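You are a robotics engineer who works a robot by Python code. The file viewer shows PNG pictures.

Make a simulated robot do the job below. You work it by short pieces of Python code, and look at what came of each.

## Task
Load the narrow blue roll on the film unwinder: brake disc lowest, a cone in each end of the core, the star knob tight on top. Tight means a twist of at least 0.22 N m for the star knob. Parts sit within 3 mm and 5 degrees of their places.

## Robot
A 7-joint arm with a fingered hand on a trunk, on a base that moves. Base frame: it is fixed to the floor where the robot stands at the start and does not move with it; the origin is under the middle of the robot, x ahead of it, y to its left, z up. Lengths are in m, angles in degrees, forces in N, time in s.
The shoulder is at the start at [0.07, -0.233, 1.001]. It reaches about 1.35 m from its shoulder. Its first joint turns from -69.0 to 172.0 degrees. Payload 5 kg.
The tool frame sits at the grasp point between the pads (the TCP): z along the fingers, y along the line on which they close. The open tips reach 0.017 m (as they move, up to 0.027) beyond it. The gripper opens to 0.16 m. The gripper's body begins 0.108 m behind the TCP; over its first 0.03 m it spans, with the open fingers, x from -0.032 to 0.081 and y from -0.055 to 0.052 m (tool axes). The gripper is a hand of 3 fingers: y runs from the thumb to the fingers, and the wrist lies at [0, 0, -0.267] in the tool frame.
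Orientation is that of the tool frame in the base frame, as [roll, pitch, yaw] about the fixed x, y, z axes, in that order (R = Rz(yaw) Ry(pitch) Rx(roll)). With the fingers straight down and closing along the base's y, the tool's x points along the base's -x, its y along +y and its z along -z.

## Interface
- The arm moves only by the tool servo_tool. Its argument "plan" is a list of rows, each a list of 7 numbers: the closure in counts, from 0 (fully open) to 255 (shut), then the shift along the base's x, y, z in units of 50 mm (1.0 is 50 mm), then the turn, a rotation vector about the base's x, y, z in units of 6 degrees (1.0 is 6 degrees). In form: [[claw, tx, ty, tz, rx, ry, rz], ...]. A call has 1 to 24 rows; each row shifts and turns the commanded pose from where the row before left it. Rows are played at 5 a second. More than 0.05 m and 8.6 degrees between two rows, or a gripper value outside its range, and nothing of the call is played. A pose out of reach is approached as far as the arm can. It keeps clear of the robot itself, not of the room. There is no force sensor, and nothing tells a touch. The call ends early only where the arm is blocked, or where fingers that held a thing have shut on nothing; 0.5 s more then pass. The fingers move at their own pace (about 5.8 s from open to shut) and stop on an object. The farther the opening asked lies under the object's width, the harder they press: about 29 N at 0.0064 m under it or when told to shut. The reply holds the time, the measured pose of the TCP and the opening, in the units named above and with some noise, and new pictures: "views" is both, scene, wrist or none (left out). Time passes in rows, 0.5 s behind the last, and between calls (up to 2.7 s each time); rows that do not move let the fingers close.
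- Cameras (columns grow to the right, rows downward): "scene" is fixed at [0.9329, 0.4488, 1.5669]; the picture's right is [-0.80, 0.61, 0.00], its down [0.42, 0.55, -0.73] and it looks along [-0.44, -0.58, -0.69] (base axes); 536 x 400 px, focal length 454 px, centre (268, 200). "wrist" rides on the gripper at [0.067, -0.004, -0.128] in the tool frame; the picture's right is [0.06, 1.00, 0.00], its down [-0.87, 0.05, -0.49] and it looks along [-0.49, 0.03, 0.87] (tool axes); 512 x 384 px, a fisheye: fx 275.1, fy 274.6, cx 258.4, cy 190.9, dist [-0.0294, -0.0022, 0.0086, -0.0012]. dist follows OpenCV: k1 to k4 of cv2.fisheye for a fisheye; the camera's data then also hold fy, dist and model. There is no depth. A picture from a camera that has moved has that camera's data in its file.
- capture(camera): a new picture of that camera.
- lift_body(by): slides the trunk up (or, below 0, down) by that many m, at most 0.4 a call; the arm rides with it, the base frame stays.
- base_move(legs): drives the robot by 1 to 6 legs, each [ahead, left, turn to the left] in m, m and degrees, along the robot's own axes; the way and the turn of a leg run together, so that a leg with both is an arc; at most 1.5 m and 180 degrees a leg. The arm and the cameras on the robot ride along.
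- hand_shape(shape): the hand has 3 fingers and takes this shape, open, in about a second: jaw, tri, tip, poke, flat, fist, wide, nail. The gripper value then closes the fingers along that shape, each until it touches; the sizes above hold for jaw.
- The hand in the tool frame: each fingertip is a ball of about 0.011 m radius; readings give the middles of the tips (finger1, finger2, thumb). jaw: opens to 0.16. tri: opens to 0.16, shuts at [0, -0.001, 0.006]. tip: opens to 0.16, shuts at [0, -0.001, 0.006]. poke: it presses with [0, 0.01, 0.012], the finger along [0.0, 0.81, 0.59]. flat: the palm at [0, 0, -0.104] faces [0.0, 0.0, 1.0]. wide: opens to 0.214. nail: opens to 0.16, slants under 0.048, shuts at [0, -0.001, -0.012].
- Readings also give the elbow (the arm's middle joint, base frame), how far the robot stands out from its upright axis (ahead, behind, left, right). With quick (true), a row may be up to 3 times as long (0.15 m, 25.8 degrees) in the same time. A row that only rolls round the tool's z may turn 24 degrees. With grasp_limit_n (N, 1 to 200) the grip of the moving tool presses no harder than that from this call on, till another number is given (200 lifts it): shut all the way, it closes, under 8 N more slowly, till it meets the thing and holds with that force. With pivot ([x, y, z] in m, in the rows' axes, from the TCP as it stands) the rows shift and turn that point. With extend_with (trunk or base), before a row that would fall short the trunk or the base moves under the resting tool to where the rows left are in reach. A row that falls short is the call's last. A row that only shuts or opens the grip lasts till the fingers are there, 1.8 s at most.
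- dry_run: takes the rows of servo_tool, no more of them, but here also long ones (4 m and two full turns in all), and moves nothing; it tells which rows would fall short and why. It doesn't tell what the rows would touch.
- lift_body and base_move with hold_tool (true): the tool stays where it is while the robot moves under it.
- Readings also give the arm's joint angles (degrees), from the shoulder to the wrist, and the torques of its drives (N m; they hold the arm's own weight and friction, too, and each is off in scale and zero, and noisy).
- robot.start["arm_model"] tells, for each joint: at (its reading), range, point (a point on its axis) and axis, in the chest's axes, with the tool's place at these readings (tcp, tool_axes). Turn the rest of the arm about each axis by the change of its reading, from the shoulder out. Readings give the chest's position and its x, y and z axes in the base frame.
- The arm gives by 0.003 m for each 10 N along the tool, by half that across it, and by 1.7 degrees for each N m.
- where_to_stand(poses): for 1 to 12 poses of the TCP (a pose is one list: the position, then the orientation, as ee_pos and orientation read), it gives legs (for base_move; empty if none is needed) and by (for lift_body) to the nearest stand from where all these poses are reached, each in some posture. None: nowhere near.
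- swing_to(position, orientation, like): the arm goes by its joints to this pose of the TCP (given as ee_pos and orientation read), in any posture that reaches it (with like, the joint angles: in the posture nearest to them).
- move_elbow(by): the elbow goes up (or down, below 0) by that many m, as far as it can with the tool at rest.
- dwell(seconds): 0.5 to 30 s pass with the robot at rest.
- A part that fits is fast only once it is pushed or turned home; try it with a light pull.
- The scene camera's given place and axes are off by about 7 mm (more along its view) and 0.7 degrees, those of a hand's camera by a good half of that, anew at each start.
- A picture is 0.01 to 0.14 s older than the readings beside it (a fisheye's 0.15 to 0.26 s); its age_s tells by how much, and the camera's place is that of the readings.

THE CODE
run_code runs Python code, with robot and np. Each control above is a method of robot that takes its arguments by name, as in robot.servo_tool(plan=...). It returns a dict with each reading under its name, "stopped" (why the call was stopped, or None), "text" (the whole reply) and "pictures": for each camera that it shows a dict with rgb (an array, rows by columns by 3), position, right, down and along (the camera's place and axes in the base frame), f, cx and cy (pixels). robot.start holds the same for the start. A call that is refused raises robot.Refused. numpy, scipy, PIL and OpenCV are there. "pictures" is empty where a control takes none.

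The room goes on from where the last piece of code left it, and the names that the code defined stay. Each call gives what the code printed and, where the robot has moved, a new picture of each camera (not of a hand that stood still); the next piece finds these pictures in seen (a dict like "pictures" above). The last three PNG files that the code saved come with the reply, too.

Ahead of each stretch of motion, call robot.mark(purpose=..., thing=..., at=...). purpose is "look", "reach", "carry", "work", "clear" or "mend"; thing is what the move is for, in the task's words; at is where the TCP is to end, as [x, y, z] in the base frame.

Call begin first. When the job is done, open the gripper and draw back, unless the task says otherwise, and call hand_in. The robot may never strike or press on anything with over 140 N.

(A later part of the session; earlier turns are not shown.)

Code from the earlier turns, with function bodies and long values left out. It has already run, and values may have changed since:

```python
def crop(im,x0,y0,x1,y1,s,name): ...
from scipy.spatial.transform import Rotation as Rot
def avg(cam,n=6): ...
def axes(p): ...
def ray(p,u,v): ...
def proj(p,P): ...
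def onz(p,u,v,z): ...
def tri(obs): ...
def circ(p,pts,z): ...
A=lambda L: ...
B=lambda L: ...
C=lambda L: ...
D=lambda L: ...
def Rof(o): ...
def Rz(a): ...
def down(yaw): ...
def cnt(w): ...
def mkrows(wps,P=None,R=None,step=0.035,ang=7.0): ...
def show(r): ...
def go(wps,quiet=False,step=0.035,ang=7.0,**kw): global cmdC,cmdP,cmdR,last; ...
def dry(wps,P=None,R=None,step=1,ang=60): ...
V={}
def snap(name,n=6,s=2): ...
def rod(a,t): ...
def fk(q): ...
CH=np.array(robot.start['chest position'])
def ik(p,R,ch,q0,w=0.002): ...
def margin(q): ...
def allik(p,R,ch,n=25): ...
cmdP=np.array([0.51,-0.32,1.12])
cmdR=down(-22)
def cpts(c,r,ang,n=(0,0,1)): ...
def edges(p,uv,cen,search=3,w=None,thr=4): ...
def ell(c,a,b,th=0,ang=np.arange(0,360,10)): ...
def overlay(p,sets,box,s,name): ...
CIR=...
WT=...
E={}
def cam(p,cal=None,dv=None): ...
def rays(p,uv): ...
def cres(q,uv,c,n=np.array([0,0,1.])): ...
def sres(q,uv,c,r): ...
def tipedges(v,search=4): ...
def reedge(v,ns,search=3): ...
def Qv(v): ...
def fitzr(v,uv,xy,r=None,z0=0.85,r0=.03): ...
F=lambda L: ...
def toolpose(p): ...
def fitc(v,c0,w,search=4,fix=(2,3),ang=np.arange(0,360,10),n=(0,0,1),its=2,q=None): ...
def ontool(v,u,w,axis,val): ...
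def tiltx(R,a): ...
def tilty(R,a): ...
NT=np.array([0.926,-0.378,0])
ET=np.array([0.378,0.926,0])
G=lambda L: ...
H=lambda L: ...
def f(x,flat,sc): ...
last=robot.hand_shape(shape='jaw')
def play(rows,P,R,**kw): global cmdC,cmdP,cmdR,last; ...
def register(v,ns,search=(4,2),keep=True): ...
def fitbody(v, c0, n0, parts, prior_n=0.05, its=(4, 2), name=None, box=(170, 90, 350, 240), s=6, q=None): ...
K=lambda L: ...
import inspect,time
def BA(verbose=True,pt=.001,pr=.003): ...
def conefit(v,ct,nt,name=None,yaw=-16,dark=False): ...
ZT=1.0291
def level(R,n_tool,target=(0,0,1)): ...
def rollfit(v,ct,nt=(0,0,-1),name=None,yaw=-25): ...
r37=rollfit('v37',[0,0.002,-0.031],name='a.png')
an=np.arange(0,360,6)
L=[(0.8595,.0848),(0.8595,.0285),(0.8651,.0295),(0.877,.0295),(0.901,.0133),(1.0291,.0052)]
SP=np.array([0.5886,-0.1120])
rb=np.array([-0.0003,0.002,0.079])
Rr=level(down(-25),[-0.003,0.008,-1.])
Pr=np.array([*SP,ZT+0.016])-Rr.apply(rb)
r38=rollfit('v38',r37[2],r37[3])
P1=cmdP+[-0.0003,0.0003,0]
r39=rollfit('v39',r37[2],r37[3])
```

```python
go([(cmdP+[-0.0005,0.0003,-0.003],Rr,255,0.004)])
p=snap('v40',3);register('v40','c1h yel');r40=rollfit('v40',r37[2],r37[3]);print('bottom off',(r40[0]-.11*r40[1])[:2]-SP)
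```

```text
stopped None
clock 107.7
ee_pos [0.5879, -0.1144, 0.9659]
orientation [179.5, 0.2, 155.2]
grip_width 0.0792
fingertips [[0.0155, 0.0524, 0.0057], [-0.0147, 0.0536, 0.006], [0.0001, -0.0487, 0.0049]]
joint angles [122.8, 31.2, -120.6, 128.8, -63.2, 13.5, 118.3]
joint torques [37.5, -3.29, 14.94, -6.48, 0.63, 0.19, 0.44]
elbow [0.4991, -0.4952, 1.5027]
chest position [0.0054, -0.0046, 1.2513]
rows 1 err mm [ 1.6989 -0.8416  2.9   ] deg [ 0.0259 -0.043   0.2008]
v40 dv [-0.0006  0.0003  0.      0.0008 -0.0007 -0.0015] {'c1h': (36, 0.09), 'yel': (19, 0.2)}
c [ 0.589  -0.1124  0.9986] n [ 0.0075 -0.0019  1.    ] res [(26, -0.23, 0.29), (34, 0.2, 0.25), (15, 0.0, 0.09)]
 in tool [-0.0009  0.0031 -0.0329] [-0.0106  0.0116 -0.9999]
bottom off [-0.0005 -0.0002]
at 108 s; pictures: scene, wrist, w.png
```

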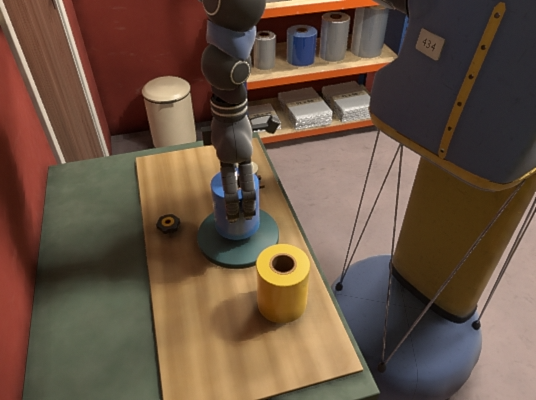

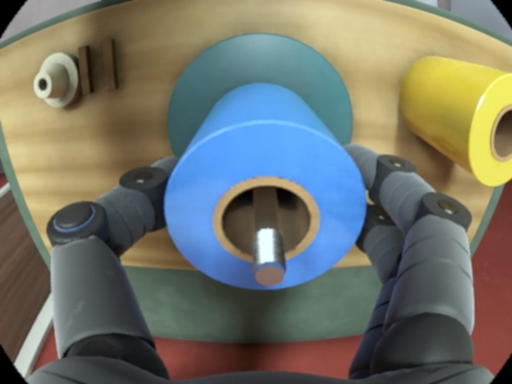

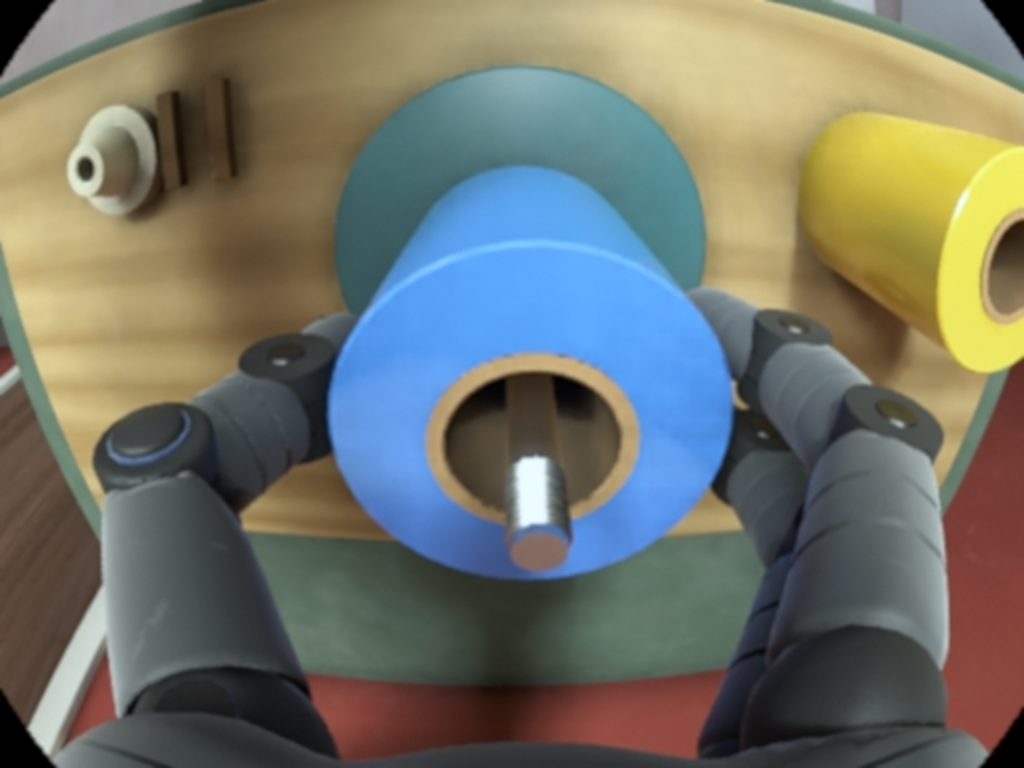

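```python
crop(V['v25']['rgb'],40,25,120,110,11,'a.png');crop(V['v36']['rgb'],315,0,395,60,12,'b.png');crop(V['v33']['rgb'],85,28,150,100,12,'c.png')
YN=np.degrees(np.arctan2(NT[1],NT[0]));print(YN)
def lean(a,yaw=None): return Rot.from_rotvec(ET/np.linalg.norm(ET)*np.radians(a))*down(YN if yaw is None else yaw)   # a>0: wrist leans away from the robot
print(lean(80).as_matrix())
rc=np.array([0.466,-0.232,0.883])
seq=[((0.45,-0.28,0.98),lean(10)),((0.45,-0.28,0.882),lean(15)),(rc+[0,0,.06],lean(45)),(rc,lean(80)),(rc+[0,0,.08],lean(40)),(rc+[0,0,.08],lean(0)),(rc+[0,0,.05]-NT*.05,lean(-45)),(rc,lean(-52)),(rc+[0,0,.1],lean(-30)),((0.588,-0.112,1.07),lean(0))]
for up,back in((.25,0),(.4,0),(.53,0),(.25,.15),(.25,.22),(.37,.15)):
    q=np.array(last['joint angles']);print('up',up,'back',back)
    for p_,R_ in seq:
        q,e,pts=ik(np.array(p_),R_,CH+[-back,0,up],q);print('  ',np.round(q),'m',round(margin(q)),'e',round(e,3),'elb',np.round(pts[3],2),'w5',np.round(pts[4],2),'w6',np.round(pts[5],2))
```

```text
-22.20564333273317
[[-0.1608  0.3779 -0.9118]
 [ 0.0656  0.9258  0.3722]
 [ 0.9848 -0.     -0.1736]]
up 0.25 back 0
   [ 128.   57. -124.  141.  -72.   22.  103.] m 3 e 0.0 elb [ 0.34 -0.69  1.44] w5 [ 0.47 -0.3   1.33] w6 [ 0.49 -0.3   1.24]
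   [ 113.   58. -123.  137.  -70.   14.   98.] m 7 e 0.0 elb [ 0.38 -0.69  1.36] w5 [ 0.51 -0.31  1.23] w6 [ 0.51 -0.31  1.14]
   [ 113.   50. -125.  120.  -69.   49.   88.] m 15 e 0.0 elb [ 0.43 -0.64  1.38] w5 [ 0.63 -0.3   1.23] w6 [ 0.64 -0.3   1.13]
   [ 103.   32. -146.  100.  -69.   83.   61.] m 1 e 0.0 elb [ 0.55 -0.51  1.33] w5 [ 0.72 -0.29  1.01] w6 [ 0.71 -0.33  0.93]
   [ 116.   51. -124.  123.  -69.   47.   92.] m 15 e 0.0 elb [ 0.42 -0.65  1.4 ] w5 [ 0.61 -0.29  1.26] w6 [ 0.62 -0.3   1.17]
   [ 142.   36. -147.  144.  -47.   10.  113.] m 0 e 0.008 elb [ 0.38 -0.54  1.6 ] w5 [ 0.46 -0.23  1.32] w6 [ 0.48 -0.23  1.23]
   [ 131.  -23. -144.  144.  -58.  -11.  172.] m 0 e 0.142 elb [0.47 0.01 1.56] w5 [0.35 0.03 1.15] w6 [ 0.38 -0.03  1.09]
   [ 115.   -9. -147.  144.  -79.  -30.  172.] m 0 e 0.112 elb [ 0.58 -0.12  1.45] w5 [ 0.37 -0.03  1.1 ] w6 [ 0.39 -0.1   1.04]
   [ 143.   14. -147.  144.  -48.   -3.  130.] m 0 e 0.1 elb [ 0.42 -0.35  1.68] w5 [ 0.45 -0.12  1.31] w6 [ 0.47 -0.15  1.23]
   [ 131.   32. -118.  127.  -65.   25.  114.] m 17 e 0.0 elb [ 0.45 -0.5   1.57] w5 [ 0.55 -0.11  1.42] w6 [ 0.59 -0.11  1.34]
up 0.4 back 0
   [ 106.   58. -122.  138.  -70.    3.   99.] m 6 e 0.0 elb [ 0.39 -0.69  1.48] w5 [ 0.5  -0.3   1.34] w6 [ 0.49 -0.3   1.24]
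   [  91.   57. -118.  129.  -68.   -1.   91.] m 15 e 0.0 elb [ 0.4  -0.69  1.39] w5 [ 0.54 -0.32  1.23] w6 [ 0.51 -0.31  1.14]
   [  96.   48. -122.  113.  -67.   38.   83.] m 17 e 0.0 elb [ 0.47 -0.63  1.42] w5 [ 0.65 -0.3   1.22] w6 [ 0.64 -0.3   1.13]
   [  89.   26. -146.   87.  -68.   80.   54.] m 1 e 0.0 elb [ 0.58 -0.46  1.36] w5 [ 0.73 -0.28  1.01] w6 [ 0.71 -0.33  0.93]
   [  99.   50. -121.  118.  -67.   34.   87.] m 17 e 0.0 elb [ 0.46 -0.64  1.44] w5 [ 0.64 -0.3   1.26] w6 [ 0.62 -0.3   1.17]
   [ 105.   48. -123.  141.  -68.  -10.  111.] m 3 e 0.0 elb [ 0.46 -0.63  1.49] w5 [ 0.48 -0.23  1.32] w6 [ 0.47 -0.23  1.23]
   [ 100.   -2. -147.  144.  -83.  -42.  172.] m 0 e 0.094 elb [ 0.63 -0.19  1.47] w5 [ 0.35 -0.05  1.18] w6 [ 0.35 -0.13  1.12]
   [  99.    2. -147.  142.  -84.  -45.  172.] m 0 e 0.1 elb [ 0.63 -0.23  1.46] w5 [ 0.37 -0.06  1.17] w6 [ 0.37 -0.14  1.12]
   [ 115.   11. -147.  144.  -62.  -33.  145.] m 0 e 0.064 elb [ 0.59 -0.31  1.61] w5 [ 0.43 -0.11  1.27] w6 [ 0.41 -0.16  1.19]
   [ 116.   32. -119.  127.  -65.    9.  114.] m 17 e 0.0 elb [ 0.52 -0.5   1.6 ] w5 [ 0.57 -0.11  1.43] w6 [ 0.59 -0.11  1.34]
up 0.53 back 0
   [  86.   57. -117.  130.  -67.  -10.   92.] m 14 e 0.0 elb [ 0.4  -0.68  1.5 ] w5 [ 0.52 -0.31  1.33] w6 [ 0.49 -0.3   1.24]
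   [  73.   55. -112.  119.  -64.  -10.   83.] m 20 e 0.0 elb [ 0.4  -0.67  1.42] w5 [ 0.55 -0.32  1.23] w6 [ 0.51 -0.31  1.14]
   [  82.   45. -120.  104.  -66.   31.   77.] m 18 e 0.0 elb [ 0.49 -0.61  1.46] w5 [ 0.67 -0.3   1.22] w6 [ 0.64 -0.3   1.13]
   [  74.   18. -147.   67.  -84.   82.   32.] m 0 e 0.003 elb [ 0.58 -0.39  1.36] w5 [ 0.74 -0.26  0.98] w6 [ 0.71 -0.33  0.93]
   [  84.   47. -119.  109.  -66.   26.   81.] m 18 e 0.0 elb [ 0.47 -0.62  1.48] w5 [ 0.65 -0.3   1.26] w6 [ 0.62 -0.3   1.17]
   [  85.   48. -119.  132.  -67.  -23.  102.] m 12 e 0.0 elb [ 0.47 -0.63  1.49] w5 [ 0.5  -0.24  1.32] w6 [ 0.47 -0.23  1.23]
   [  28.   50.  -86.  138.  -42. -108.   58.] m 6 e 0.0 elb [ 0.26 -0.64  1.19] w5 [ 0.3  -0.21  1.15] w6 [ 0.25 -0.14  1.12]
   [  43.   46. -105.  129.  -47. -109.   76.] m 6 e 0.0 elb [ 0.35 -0.61  1.22] w5 [ 0.33 -0.2   1.1 ] w6 [ 0.27 -0.15  1.05]
   [  9.  52. -59. 142.  17. -98. -16.] m 2 e 0.0 elb [ 0.15 -0.66  1.17] w5 [ 0.29 -0.26  1.19] w6 [ 0.34 -0.18  1.21]
   [   1.   -1.  -13.  130.   -0. -115.  -55.] m 0 e 0.095 elb [ 0.11 -0.22  0.97] w5 [ 0.45 -0.14  1.22] w6 [ 0.52 -0.13  1.28]
up 0.25 back 0.15
   [ 125.   49. -126.  122.  -70.   25.   90.] m 14 e 0.0 elb [ 0.25 -0.63  1.46] w5 [ 0.47 -0.29  1.33] w6 [ 0.49 -0.3   1.24]
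   [ 113.   49. -124.  117.  -69.   21.   87.] m 15 e 0.0 elb [ 0.29 -0.63  1.39] w5 [ 0.51 -0.3   1.23] w6 [ 0.51 -0.31  1.14]
   [ 114.   35. -134.   98.  -70.   60.   74.] m 13 e 0.0 elb [ 0.36 -0.53  1.43] w5 [ 0.63 -0.27  1.22] w6 [ 0.64 -0.3   1.13]
   [ 102.   24. -147.   84.  -79.   89.   49.] m 0 e 0.057 elb [ 0.44 -0.44  1.33] w5 [ 0.68 -0.27  1.03] w6 [ 0.67 -0.33  0.96]
   [ 117.   37. -132.  102.  -69.   56.   77.] m 15 e 0.0 elb [ 0.34 -0.55  1.44] w5 [ 0.61 -0.27  1.26] w6 [ 0.62 -0.3   1.17]
   [ 122.   44. -124.  126.  -68.   13.  100.] m 16 e 0.0 elb [ 0.29 -0.6   1.47] w5 [ 0.45 -0.23  1.32] w6 [ 0.47 -0.23  1.23]
   [ 127.   -0. -147.  144.  -66.  -32.  156.] m 0 e 0.04 elb [ 0.38 -0.21  1.57] w5 [ 0.27 -0.06  1.19] w6 [ 0.29 -0.12  1.12]
   [ 115.    5. -147.  143.  -84.  -45.  165.] m 0 e 0.016 elb [ 0.44 -0.26  1.47] w5 [ 0.27 -0.08  1.12] w6 [ 0.28 -0.15  1.06]
   [ 129.   33. -131.  142.  -70.  -18.  123.] m 2 e 0.0 elb [ 0.31 -0.51  1.54] w5 [ 0.33 -0.16  1.3 ] w6 [ 0.34 -0.18  1.21]
   [ 128.   26. -123.  106.  -66.   28.   98.] m 18 e 0.0 elb [ 0.34 -0.45  1.55] w5 [ 0.55 -0.1   1.42] w6 [ 0.59 -0.11  1.34]
up 0.25 back 0.22
   [ 123.   44. -127.  112.  -70.   27.   85.] m 14 e 0.0 elb [ 0.22 -0.6   1.47] w5 [ 0.47 -0.28  1.33] w6 [ 0.49 -0.3   1.24]
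   [ 112.   44. -125.  107.  -69.   24.   82.] m 15 e 0.0 elb [ 0.25 -0.6   1.39] w5 [ 0.5  -0.3   1.23] w6 [ 0.51 -0.31  1.14]
   [ 114.   27. -141.   86.  -70.   68.   65.] m 6 e 0.0 elb [ 0.33 -0.46  1.44] w5 [ 0.63 -0.26  1.21] w6 [ 0.64 -0.3   1.13]
   [  95.   29. -147.   70.   23.  111.  147.] m 0 e 0.0 elb [ 0.35 -0.48  1.27] w5 [ 0.64 -0.38  0.97] w6 [ 0.71 -0.33  0.93]
   [ 103.   28. -147.   68.   56.  111.  172.] m 0 e 0.127 elb [ 0.35 -0.48  1.34] w5 [ 0.69 -0.39  1.09] w6 [ 0.74 -0.32  1.11]
   [ 102.   25. -147.   53.   72.  115.  172.] m 0 e 0.291 elb [ 0.36 -0.45  1.33] w5 [ 0.74 -0.41  1.14] w6 [ 0.79 -0.34  1.18]
   [  81.    8. -147.    2.   84.  115.  172.] m 0 e 0.492 elb [ 0.4  -0.3   1.13] w5 [ 0.81 -0.37  1.09] w6 [ 0.84 -0.29  1.14]
   [  80.   10. -147.    2.   84.  115.  172.] m 0 e 0.478 elb [ 0.39 -0.31  1.12] w5 [ 0.81 -0.39  1.07] w6 [ 0.84 -0.32  1.11]
   [  84.   10. -147.    2.   84.  115.  172.] m 0 e 0.416 elb [ 0.4  -0.31  1.16] w5 [ 0.82 -0.39  1.14] w6 [ 0.85 -0.32  1.19]
   [ 107.    9. -147.   40.   58.  114.  172.] m 0 e 0.22 elb [ 0.39 -0.3   1.39] w5 [ 0.8  -0.22  1.3 ] w6 [ 0.85 -0.14  1.33]
up 0.37 back 0.15
   [ 110.   50. -123.  120.  -69.   13.   89.] m 15 e 0.0 elb [ 0.29 -0.64  1.49] w5 [ 0.49 -0.3   1.34] w6 [ 0.49 -0.3   1.24]
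   [  98.   49. -120.  113.  -67.   11.   84.] m 17 e 0.0 elb [ 0.31 -0.63  1.41] w5 [ 0.52 -0.31  1.23] w6 [ 0.51 -0.31  1.14]
   [ 102.   35. -131.   93.  -68.   52.   72.] m 16 e 0.0 elb [ 0.39 -0.53  1.45] w5 [ 0.64 -0.28  1.22] w6 [ 0.64 -0.3   1.13]
   [  91.   21. -147.   73.  -81.   87.   41.] m 0 e 0.056 elb [ 0.45 -0.41  1.36] w5 [ 0.69 -0.27  1.03] w6 [ 0.67 -0.33  0.97]
   [ 105.   38. -129.   98.  -68.   47.   76.] m 16 e 0.0 elb [ 0.37 -0.55  1.47] w5 [ 0.62 -0.28  1.26] w6 [ 0.62 -0.3   1.17]
   [ 108.   44. -121.  123.  -67.    1.   98.] m 17 e 0.0 elb [ 0.33 -0.6   1.49] w5 [ 0.46 -0.23  1.32] w6 [ 0.47 -0.23  1.23]
   [ 108.    3. -147.  142.  -84.  -46.  169.] m 0 e 0.012 elb [ 0.46 -0.24  1.51] w5 [ 0.25 -0.07  1.19] w6 [ 0.26 -0.14  1.13]
   [ 101.   11. -147.  133.  -84.  -55.  157.] m 0 e 0.034 elb [ 0.47 -0.32  1.45] w5 [ 0.31 -0.09  1.13] w6 [ 0.3  -0.16  1.07]
   [ 114.   31. -133.  138.  -71.  -32.  125.] m 6 e 0.0 elb [ 0.38 -0.5   1.56] w5 [ 0.35 -0.15  1.3 ] w6 [ 0.34 -0.18  1.21]
   [ 116.   27. -121.  107.  -65.   17.   99.] m 19 e 0.0 elb [ 0.39 -0.46  1.59] w5 [ 0.56 -0.11  1.43] w6 [ 0.59 -0.11  1.34]
at 108 s; pictures: a.png, b.png, c.png
```

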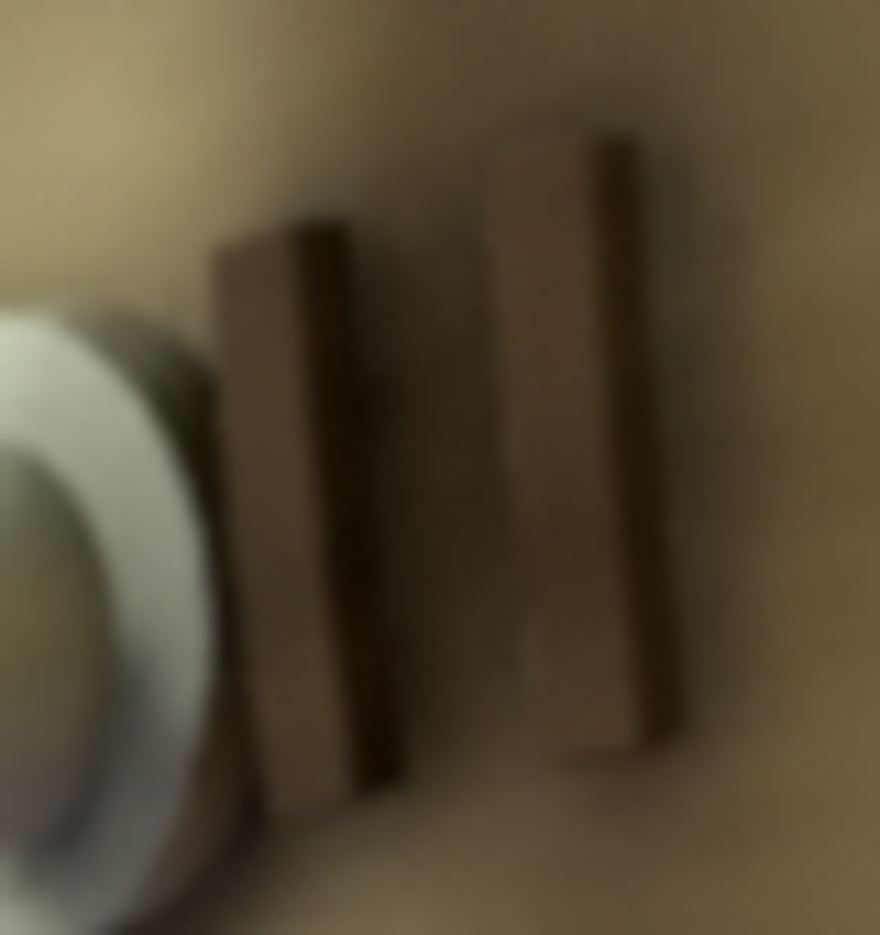

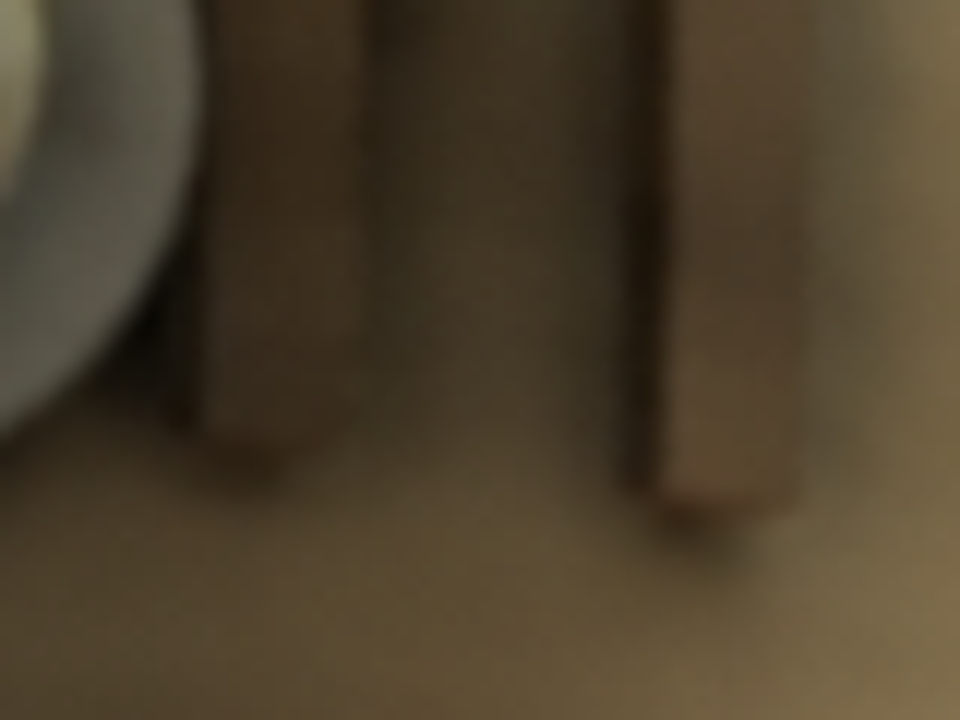

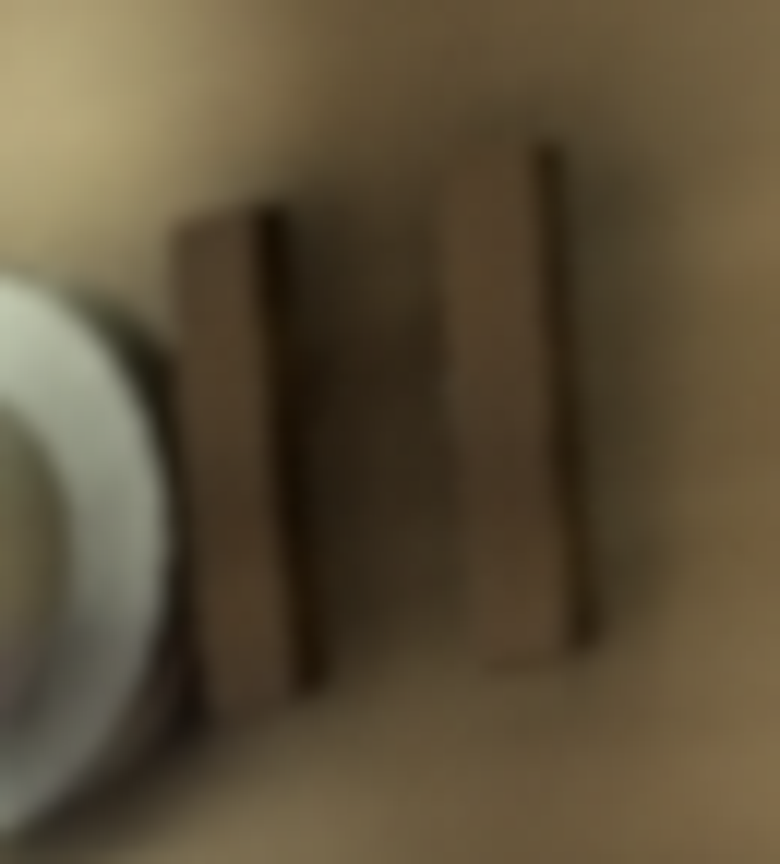

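```python
a25=lambda x,y:(Qv('v25'),40+x/11,25+y/11);a36=lambda x,y:(Qv('v36'),315+x/12,y/12);a33=lambda x,y:(Qv('v33'),85+x/12,28+y/12);asc=lambda x,y:(Qv('sc'),*D([(x,y)])[0])
register('v36','base')
for nm,o in dict(r1_near_in=[a25(292,228),a33(253,207),asc(655,518)],r1_far_in=[a25(358,795),a33(297,695),asc(340,578),a36(365,450)],r2_near_out=[a25(592,132),a33(535,140),asc(712,645)],r2_far_out=[a25(642,748),a33(570,653),asc(383,708),a36(800,500)],
   r1_near_in_bot=[a25(345,222),a33(285,203),asc(657,552)],r2_far_out_bot=[a25(688,738),a33(598,645),asc(387,742)]).items():
    X,e=tri(o);print(nm,X,'n',round(X@NT,4),'e',round(X@ET,4),e)
for x,y in[(205,440),(365,450),(662,497),(800,500),(668,0),(818,0),(365,0),(215,0)]:
    X=onz(*a36(x,y),0.853);print(round(X@NT,4),round(X@ET,4))
print('cone1',CIR['c1h'][:3]@NT,CIR['c1h'][:3]@ET)
def tryseq(seq,back=0,left=0,up=0,ang=20):
    sh=np.array([back,-left,-up])
    rows,_,_=mkrows([(np.array([*SP,1.07])+sh,lean(0),200)]+[(np.array(p)+sh,R,200) for p,R in seq],step=1,ang=ang)
    return len(rows),robot.dry_run(plan=rows)['text'].split('\n')[0][:150]
seqA=[((0.45,-0.28,0.882),lean(15)),(rc+[0,0,.03],lean(45)),(rc,lean(80)),(rc+[0,0,.06],lean(40)),(rc+[0,0,.06],lean(0)),(rc,lean(-52)),(rc+[0,0,.06],lean(-35)),((0.588,-0.112,1.07),lean(0))]
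seqB=[((0.45,-0.28,0.882),lean(-15)),(rc+[0,0,.03],lean(-45)),(rc,lean(-80)),(rc+[0,0,.06],lean(-40)),(rc+[0,0,.06],lean(0)),(rc,lean(52)),(rc+[0,0,.06],lean(35)),((0.588,-0.112,1.07),lean(0))]
for back,up in((0,.28),(.08,.15),(.08,.28),(.15,0),(.15,.15),(.2,0),(.2,-.15),(.28,-.15),(.28,0),(.28,.15),(.35,0)):
    print(back,up,'A',tryseq(seqA,back,0,up));print('      B',tryseq(seqB,back,0,up))
```

```text
v36 dv [-0.001  -0.0014 -0.0008 -0.0014  0.0005  0.0015] {'base': (23, 0.07)}
r1_near_in [ 0.4397 -0.2327  0.8554] n 0.4951 e -0.0493 [array([ 0.1, -0. ]), array([-0.1,  0.2]), array([0.1, 0. ])]
r1_far_in [ 0.4854 -0.25    0.8554] n 0.544 e -0.048 [array([0.1, 0.5]), array([0.2, 0.3]), array([ 0.1, -0. ]), array([-0.2, -0.9])]
r2_near_out [ 0.4504 -0.2038  0.8558] n 0.4941 e -0.0185 [array([-0.2,  0.2]), array([0. , 0.2]), array([0.2, 0.1])]
r2_far_out [ 0.4962 -0.2224  0.855 ] n 0.5436 e -0.0184 [array([ 0. , -0.1]), array([0. , 0.2]), array([ 0.3, -0. ]), array([-0.2,  0.7])]
r1_near_in_bot [ 0.4396 -0.2326  0.8485] n 0.495 e -0.0492 [array([-0.2, -0.1]), array([0.1, 0.2]), array([0.1, 0.1])]
r2_far_out_bot [ 0.4966 -0.2224  0.8483] n 0.5439 e -0.0182 [array([-0.2, -0.4]), array([0.1, 0.3]), array([-0.,  0.])]
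0.5452 -0.0572
0.5445 -0.047
0.5444 -0.0271
0.5429 -0.0173
0.5104 -0.0279
0.5079 -0.0174
0.5144 -0.048
0.516 -0.0575
cone1 0.5227834721767907 -0.08924975905141402
0 0.28 A (16, 'would fall short: row 12, 13, 14 (row 12: joint 3, 5 at its end (1 is at the shoulder); short by 0.004 m and 4.0 degrees; another posture of the arm r')
      B (16, 'would fall short: row 4, 5, 6, 7, 8, 9 (row 4: joint 3, 5 at its end (1 is at the shoulder); short by 0.028 m and 15.0 degrees; another posture of the')
0.08 0.15 A (16, 'would fall short: row 6, 13, 14 (row 6: joint 3, 5 at its end (1 is at the shoulder); short by 0.005 m and 6.0 degrees; another posture of the arm rea')
      B (16, 'would fall short: row 4, 5, 6, 7, 8 (row 4: joint 3, 5 at its end (1 is at the shoulder); short by 0.014 m and 8.0 degrees; another posture of the arm')
0.08 0.28 A (16, 'would fall short: row 6, 13, 14 (row 6: joint 3, 5 at its end (1 is at the shoulder); short by 0.008 m and 9.0 degrees; another posture of the arm rea')
      B (16, 'would fall short: row 4, 5, 6, 7, 8 (row 4: joint 3, 5 at its end (1 is at the shoulder); short by 0.013 m and 7.0 degrees; another posture of the arm')
0.15 0 A (16, 'would fall short: row 6, 7, 13 (row 6: joint 3, 5 at its end (1 is at the shoulder); short by 0.013 m and 16.0 degrees; another posture of the arm rea')
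      B (16, 'would fall short: row 4, 5, 6, 7, 8 (row 4: joint 3, 4 at its end (1 is at the shoulder); short by 0.005 m and 2.0 degrees; another posture of the arm')
0.15 0.15 A (16, 'would fall short: row 6, 7, 13 (row 6: joint 3, 5 at its end (1 is at the shoulder); short by 0.013 m and 15.0 degrees; another posture of the arm rea')
      B (16, 'would fall short: row 5, 6, 7, 8 (row 5: joint 3, 5 at its end (1 is at the shoulder); short by 0.015 m and 18.0 degrees; another posture of the arm r')
0.2 0 A (16, 'would fall short: row 5, 6, 7 (row 5: joint 3, 5 at its end (1 is at the shoulder); short by 0.004 m and 5.0 degrees; another posture of the arm reach')
      B (16, 'would fall short: row 5, 6, 7 (row 5: joint 3, 5 at its end (1 is at the shoulder); short by 0.009 m and 10.0 degrees; another posture of the arm reac')
0.2 -0.15 A (16, 'would fall short: row 5, 6, 7, 8 (row 5: joint 3, 5 at its end (1 is at the shoulder); short by 0.009 m and 12.0 degrees; another posture of the arm r')
      B (16, 'would fall short: row 5, 6, 7 (row 5: joint 3, 4 at its end (1 is at the shoulder); short by 0.008 m and 9.0 degrees; another posture of the arm reach')
0.28 -0.15 A (16, 'would fall short: row 4, 5, 6, 7, 8 (row 4: joint 3, 5 at its end (1 is at the shoulder); short by 0.009 m and 5.0 degrees; another posture of the arm')
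      B (16, 'would fall short: row 6, 7, 13, 14 (row 6: joint 3, 5 at its end (1 is at the shoulder); short by 0.013 m and 15.0 degrees; another posture of the arm')
0.28 0 A (16, 'would fall short: row 5, 6, 7, 8 (row 5: joint 3, 5 at its end (1 is at the shoulder); short by 0.012 m and 15.0 degrees; another posture of the arm r')
      B (16, 'would fall short: row 5, 6, 7, 13 (row 5: joint 3, 5 at its end (1 is at the shoulder); short by 0.004 m and 4.0 degrees; another posture of the arm r')
0.28 0.15 A (16, 'would fall short: row 5, 6, 7, 8 (row 5: joint 3, 5 at its end (1 is at the shoulder); short by 0.011 m and 13.0 degrees; another posture of the arm r')
      B (16, 'would fall short: row 5, 6, 7, 13 (row 5: joint 3, 5 at its end (1 is at the shoulder); short by 0.005 m and 6.0 degrees; another posture of the arm r')
0.35 0 A (16, 'would fall short: row 4, 5, 6, 7, 8 (row 4: joint 3, 5 at its end (1 is at the shoulder); short by 0.012 m and 6.0 degrees; another posture of the arm')
      B (16, 'would fall short: row 6, 7, 13, 14 (row 6: joint 3, 5 at its end (1 is at the shoulder); short by 0.013 m and 16.0 degrees; another posture of the arm')
at 108 s; pictures: scene, wrist
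```

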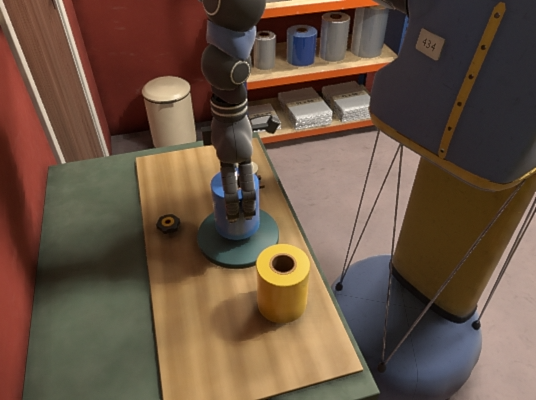

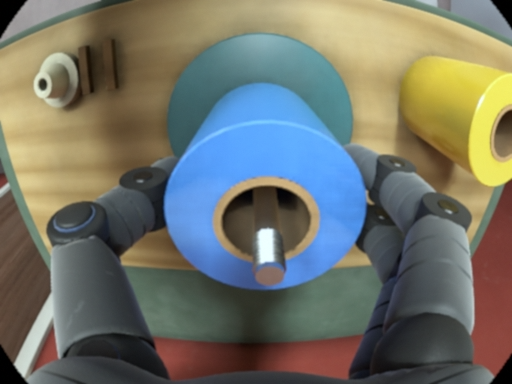

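```python
import re
RC=0.519*NT-0.0383*ET+[0,0,0.883]
def scanseq(seq,back=0,left=0,up=0):
    sh=np.array([back,-left,-up])
    rows,_,_=mkrows([(np.array([*SP,1.07])+sh,lean(0),200)]+[(np.array(p)+sh,R,200) for p,R in seq],step=1,ang=100)
    t=robot.dry_run(plan=rows)['text'].split('\n')[0];m=re.match(r'would fall short: row ([\d, ]+)',t)
    return [int(x)-2 for x in m.group(1).split(',')] if m else []
t0=time.time()
for sg in(1,-1):
    angs=[15,45,60,70,80,40,0,-30,-40,-46,-52,-30]
    seq=[((0.45,-0.28,0.882),lean(15*sg))]+[(RC+[0,0,.05 if abs(a)<=40 and i<7 else 0],lean(a*sg)) for i,a in enumerate(angs[1:])]+[((0.588,-0.112,1.07),lean(0))]
    L=[(0,0,0),(0,0,.12),(0,0,.2),(0,0,.28),(.05,0,.2),(0,.1,.1),(0,.1,.25),(0,-.15,.1),(0,-.15,.25),(0,.25,0),(-.05,.25,.2),(0,-.3,.1),(-.08,.4,0),(-.08,.4,.2)] if sg>0 else [(.2,0,.28),(.2,.2,0),(.1,.3,0),(.1,.3,-.2),(.2,-.2,0),(0,.4,0),(.25,0,-.3)]
    for b,l,u_ in L: print(sg,(b,l,u_),[(angs+['sp'])[i] if i>=0 else 'start' for i in scanseq(seq,b,l,u_)])
print(time.time()-t0)
```

```text
1 (0, 0, 0) [-30, -40, -46, -52, -30, 'sp']
1 (0, 0, 0.12) [-30, -40, -46, -52, -30, 'sp']
1 (0, 0, 0.2) [-30, -40, -46, -52, -30]
1 (0, 0, 0.28) [-40, -46, -52, -30]
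1 (0.05, 0, 0.2) [80, -40, -46, -52, -30]
1 (0, 0.1, 0.1) [80, -30, -40, -46, -52, -30, 'sp']
1 (0, 0.1, 0.25) [80, -40, -46, -52, -30]
1 (0, -0.15, 0.1) [-30, -40, -46, -52, -30]
1 (0, -0.15, 0.25) [-40, -46, -52, -30]
1 (0, 0.25, 0) [15, 60, 70, 80, 40, -30, -40, -46, -52, -30, 'sp']
1 (-0.05, 0.25, 0.2) [70, 80, 40]
1 (0, -0.3, 0.1) [-40, -46, -52, -30]
1 (-0.08, 0.4, 0) ['start', 15, 45, 60, 70, 80, 40, 0, -30, -40, -46, -52, -30, 'sp']
1 (-0.08, 0.4, 0.2) [60, 70, 80, 40]
-1 (0.2, 0, 0.28) [60, 70, 80, 40]
-1 (0.2, 0.2, 0) [70, 80, 40, -46, -52]
-1 (0.1, 0.3, 0) []
-1 (0.1, 0.3, -0.2) [15, 45, 60, 70, 80, 40, 0, -30, -40, -46, -52, -30, 'sp']
-1 (0.2, -0.2, 0) [60, 70, 80, 40]
-1 (0, 0.4, 0) [15, 45, 60, 70, 80, 40, 0, -30, -40, -46, -52, -30, 'sp']
-1 (0.25, 0, -0.3) [80, -40, -46, -52, -30]
17.453526496887207
at 108 s; pictures: scene, wrist
```

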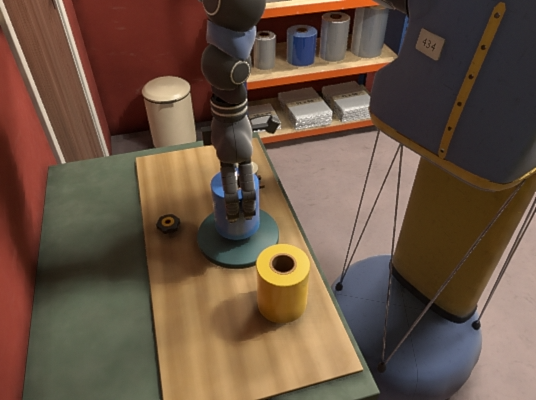

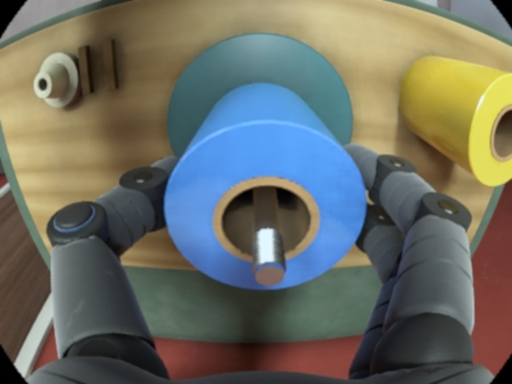

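```python
C1=np.array([0.4502,-0.2802,0.8775]);R1=lean(14);PG=C1-R1.apply([0,0.0015,0.006]);print(PG)
robot.mark(purpose='clear',thing='blue roll',at=[float(cmdP[0]),float(cmdP[1]),1.062])
go([(cmdP+[0,0,.002],cmdR,cnt(.102)),(cmdP+[0,0,.002],cmdR,cnt(.102)),((*cmdP[:2],1.062),lean(0),cnt(.102),0.026)],quiet=True)
p=snap('v41',3);crop(p['rgb'],170,20,350,210,5,'a.png')
robot.mark(purpose='reach',thing='upper cone',at=[float(x) for x in PG])
wp=[((0.53,-0.22,1.05),lean(8),cnt(.045),0.03),((0.475,-0.283,0.98),R1,cnt(.045),0.028),(PG-R1.apply([0,0,.035]),R1,cnt(.045),0.018)]
dry(wp);go(wp+[wp[-1]])
p=snap('v42',3);register('v42','c1h');q=Qv('v42');print('cone top in tool',q['Rm'].T@(CIR['c1h'][:3]-q['t']))
V['s42']=avg('scene',3);crop(V['s42']['rgb'],190,140,290,275,7,'b.png')
```

```text
[ 0.451  -0.2821  0.8833]
rows 6 err mm [ 0.4989  0.7584 -0.2   ] deg [-0.0926  0.0378  0.0056]
13 every row is in reach
fingertips at the last pose, as now bent (base frame): [[0.468, -0.223, 0.915], [0.495, -0.233, 0.907], [0.435, -0.344, 0.912]]
stopped None
clock 112.5
ee_pos [0.4595, -0.2875, 0.9175]
orientation [-179.9, -13.9, 158.1]
grip_width 0.0442
fingertips [[0.0152, 0.0326, 0.0066], [-0.0151, 0.0319, 0.0064], [-0.0005, -0.0342, 0.0053]]
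joint angles [121.6, 56.5, -126.8, 137.8, -69.4, 17.9, 98.7]
joint torques [32.17, -10.88, 17.18, -2.99, 0.49, 0.58, 0.24]
elbow [0.3654, -0.6821, 1.4096]
chest position [0.0045, -0.0057, 1.251]
rows 14 err mm [ 0.6837 -2.1626  0.2179] deg [-0.1275 -0.0562  0.3298]
v42 dv [-0.0006 -0.0006 -0.0012 -0.0003  0.0002  0.0001] {'c1h': (36, 0.44)}
cone top in tool [0.0024 0.0045 0.036 ]
at 113 s; pictures: scene, wrist, a.png, w.png, b.png
```

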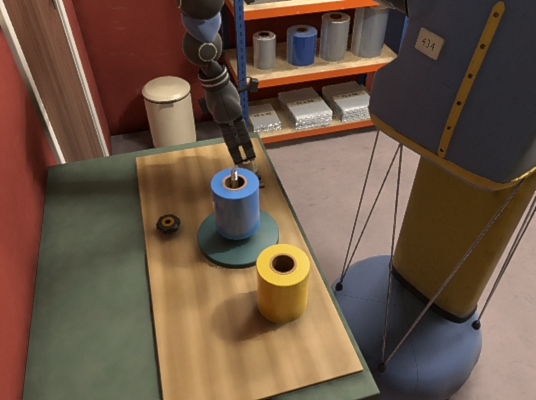

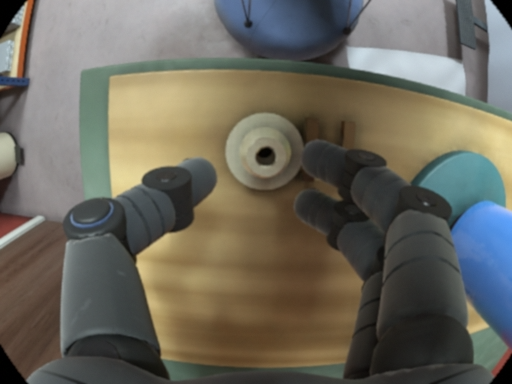

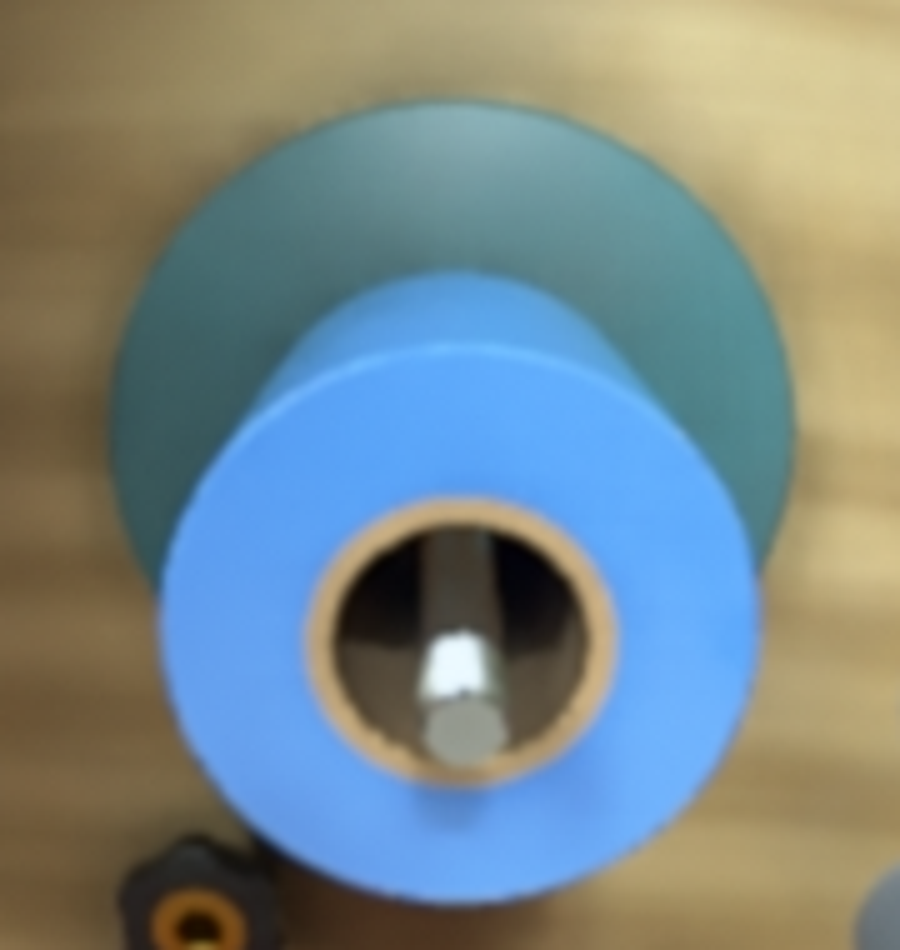

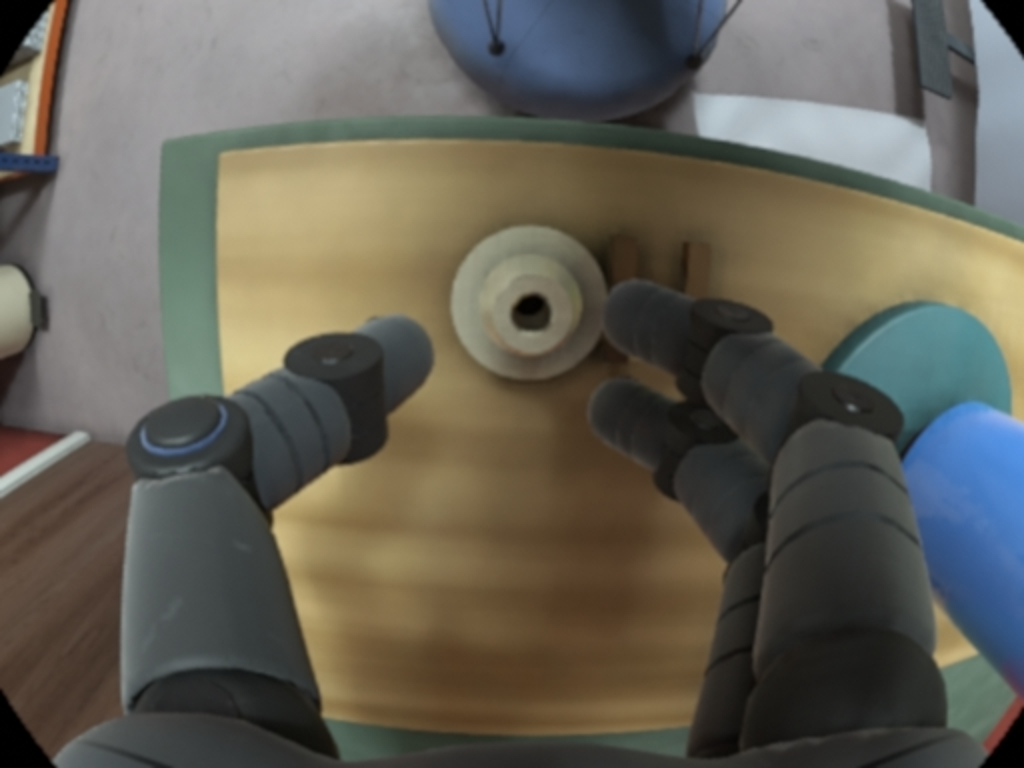

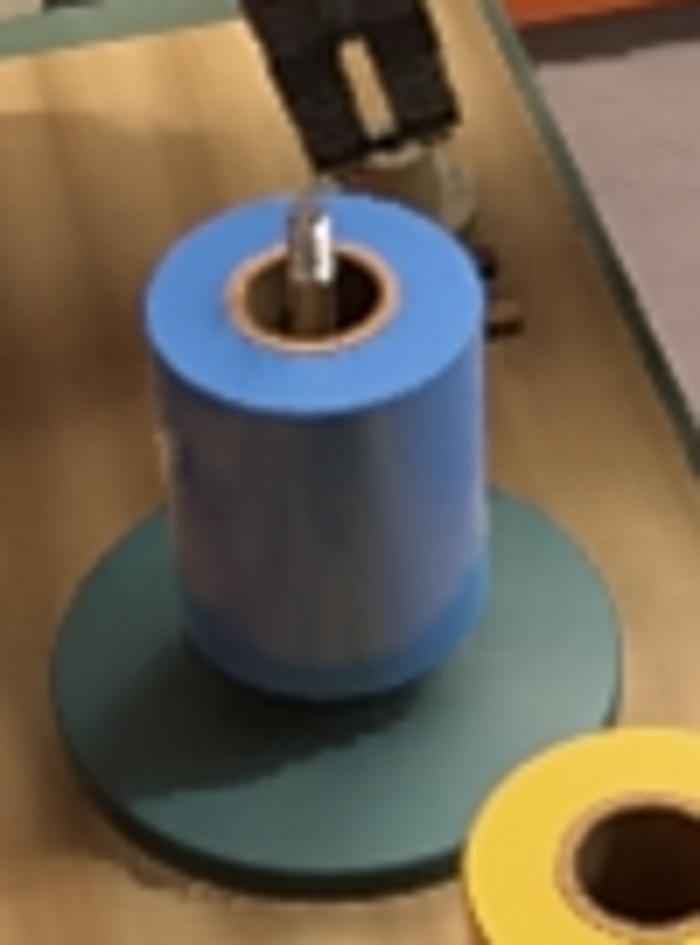

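```python
register('v41','base yel c1h')
CIR['b2']=np.array([0.5887,-0.1122,0.9975,0.0451]);CIR['b2c']=np.array([0.5887,-0.1122,0.998,0.0232]);WT['b2']=WT['blue'];WT['b2c']=WT['bluec']
for v in('v41','s42'): reedge(v,'b2 b2c',3)
E['v41','sp']=ell((170+466/5,20+733/5),8.1,7.2,ang=np.arange(0,360,45))
BA(False);print({k:CIR[k] for k in('b2','b2c','sp','base','brass')})
P1=cmdP+R1.apply([0.001,0.0022,0.0342])
go([(P1-R1.apply([0,0,.008]),R1,cnt(.038),0.014),(P1,R1,cnt(.034),0.008)],quiet=True)
go([(P1,R1,255)]*3,grasp_limit_n=15)
p=snap('v43',3);crop(p['rgb'],190,105,340,230,7,'a.png')
```

```text
v41 dv [-0.0017  0.0003  0.0001  0.0003  0.0012 -0.0013] {'base': (26, 0.12), 'yel': (35, 0.12), 'c1h': (36, 0.06)}
{'b2': array([ 0.5884, -0.1121,  0.9984,  0.0451]), 'b2c': array([ 0.5888, -0.1121,  0.9996,  0.0231]), 'sp': array([ 0.5893, -0.1121,  1.0292,  0.0052]), 'base': array([ 0.588 , -0.1123,  0.8597,  0.0846]), 'brass': array([ 0.6931, -0.2223,  0.8684,  0.0134])}
rows 3 err mm [ 2.1107 -2.1931 -1.1399] deg [-0.1275 -0.0562  0.3298]
stopped None
clock 115.4
ee_pos [0.4533, -0.282, 0.8834]
orientation [-179.9, -13.9, 158.1]
grip_width 0.0215
fingertips [[0.015, 0.0185, 0.0064], [-0.0152, 0.0236, 0.0059], [-0.0001, -0.0221, 0.0053]]
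joint angles [117.6, 55.9, -127.3, 138.0, -67.7, 13.5, 99.3]
joint torques [31.81, -9.39, 16.63, -3.26, 0.35, 0.5, 0.46]
elbow [0.3816, -0.6813, 1.3873]
chest position [0.004, -0.0057, 1.2493]
rows 3 err mm [ 2.2107 -2.1931 -0.9399] deg [-0.1275 -0.0562  0.3298]
at 115 s; pictures: scene, wrist, w.png, a.png
```

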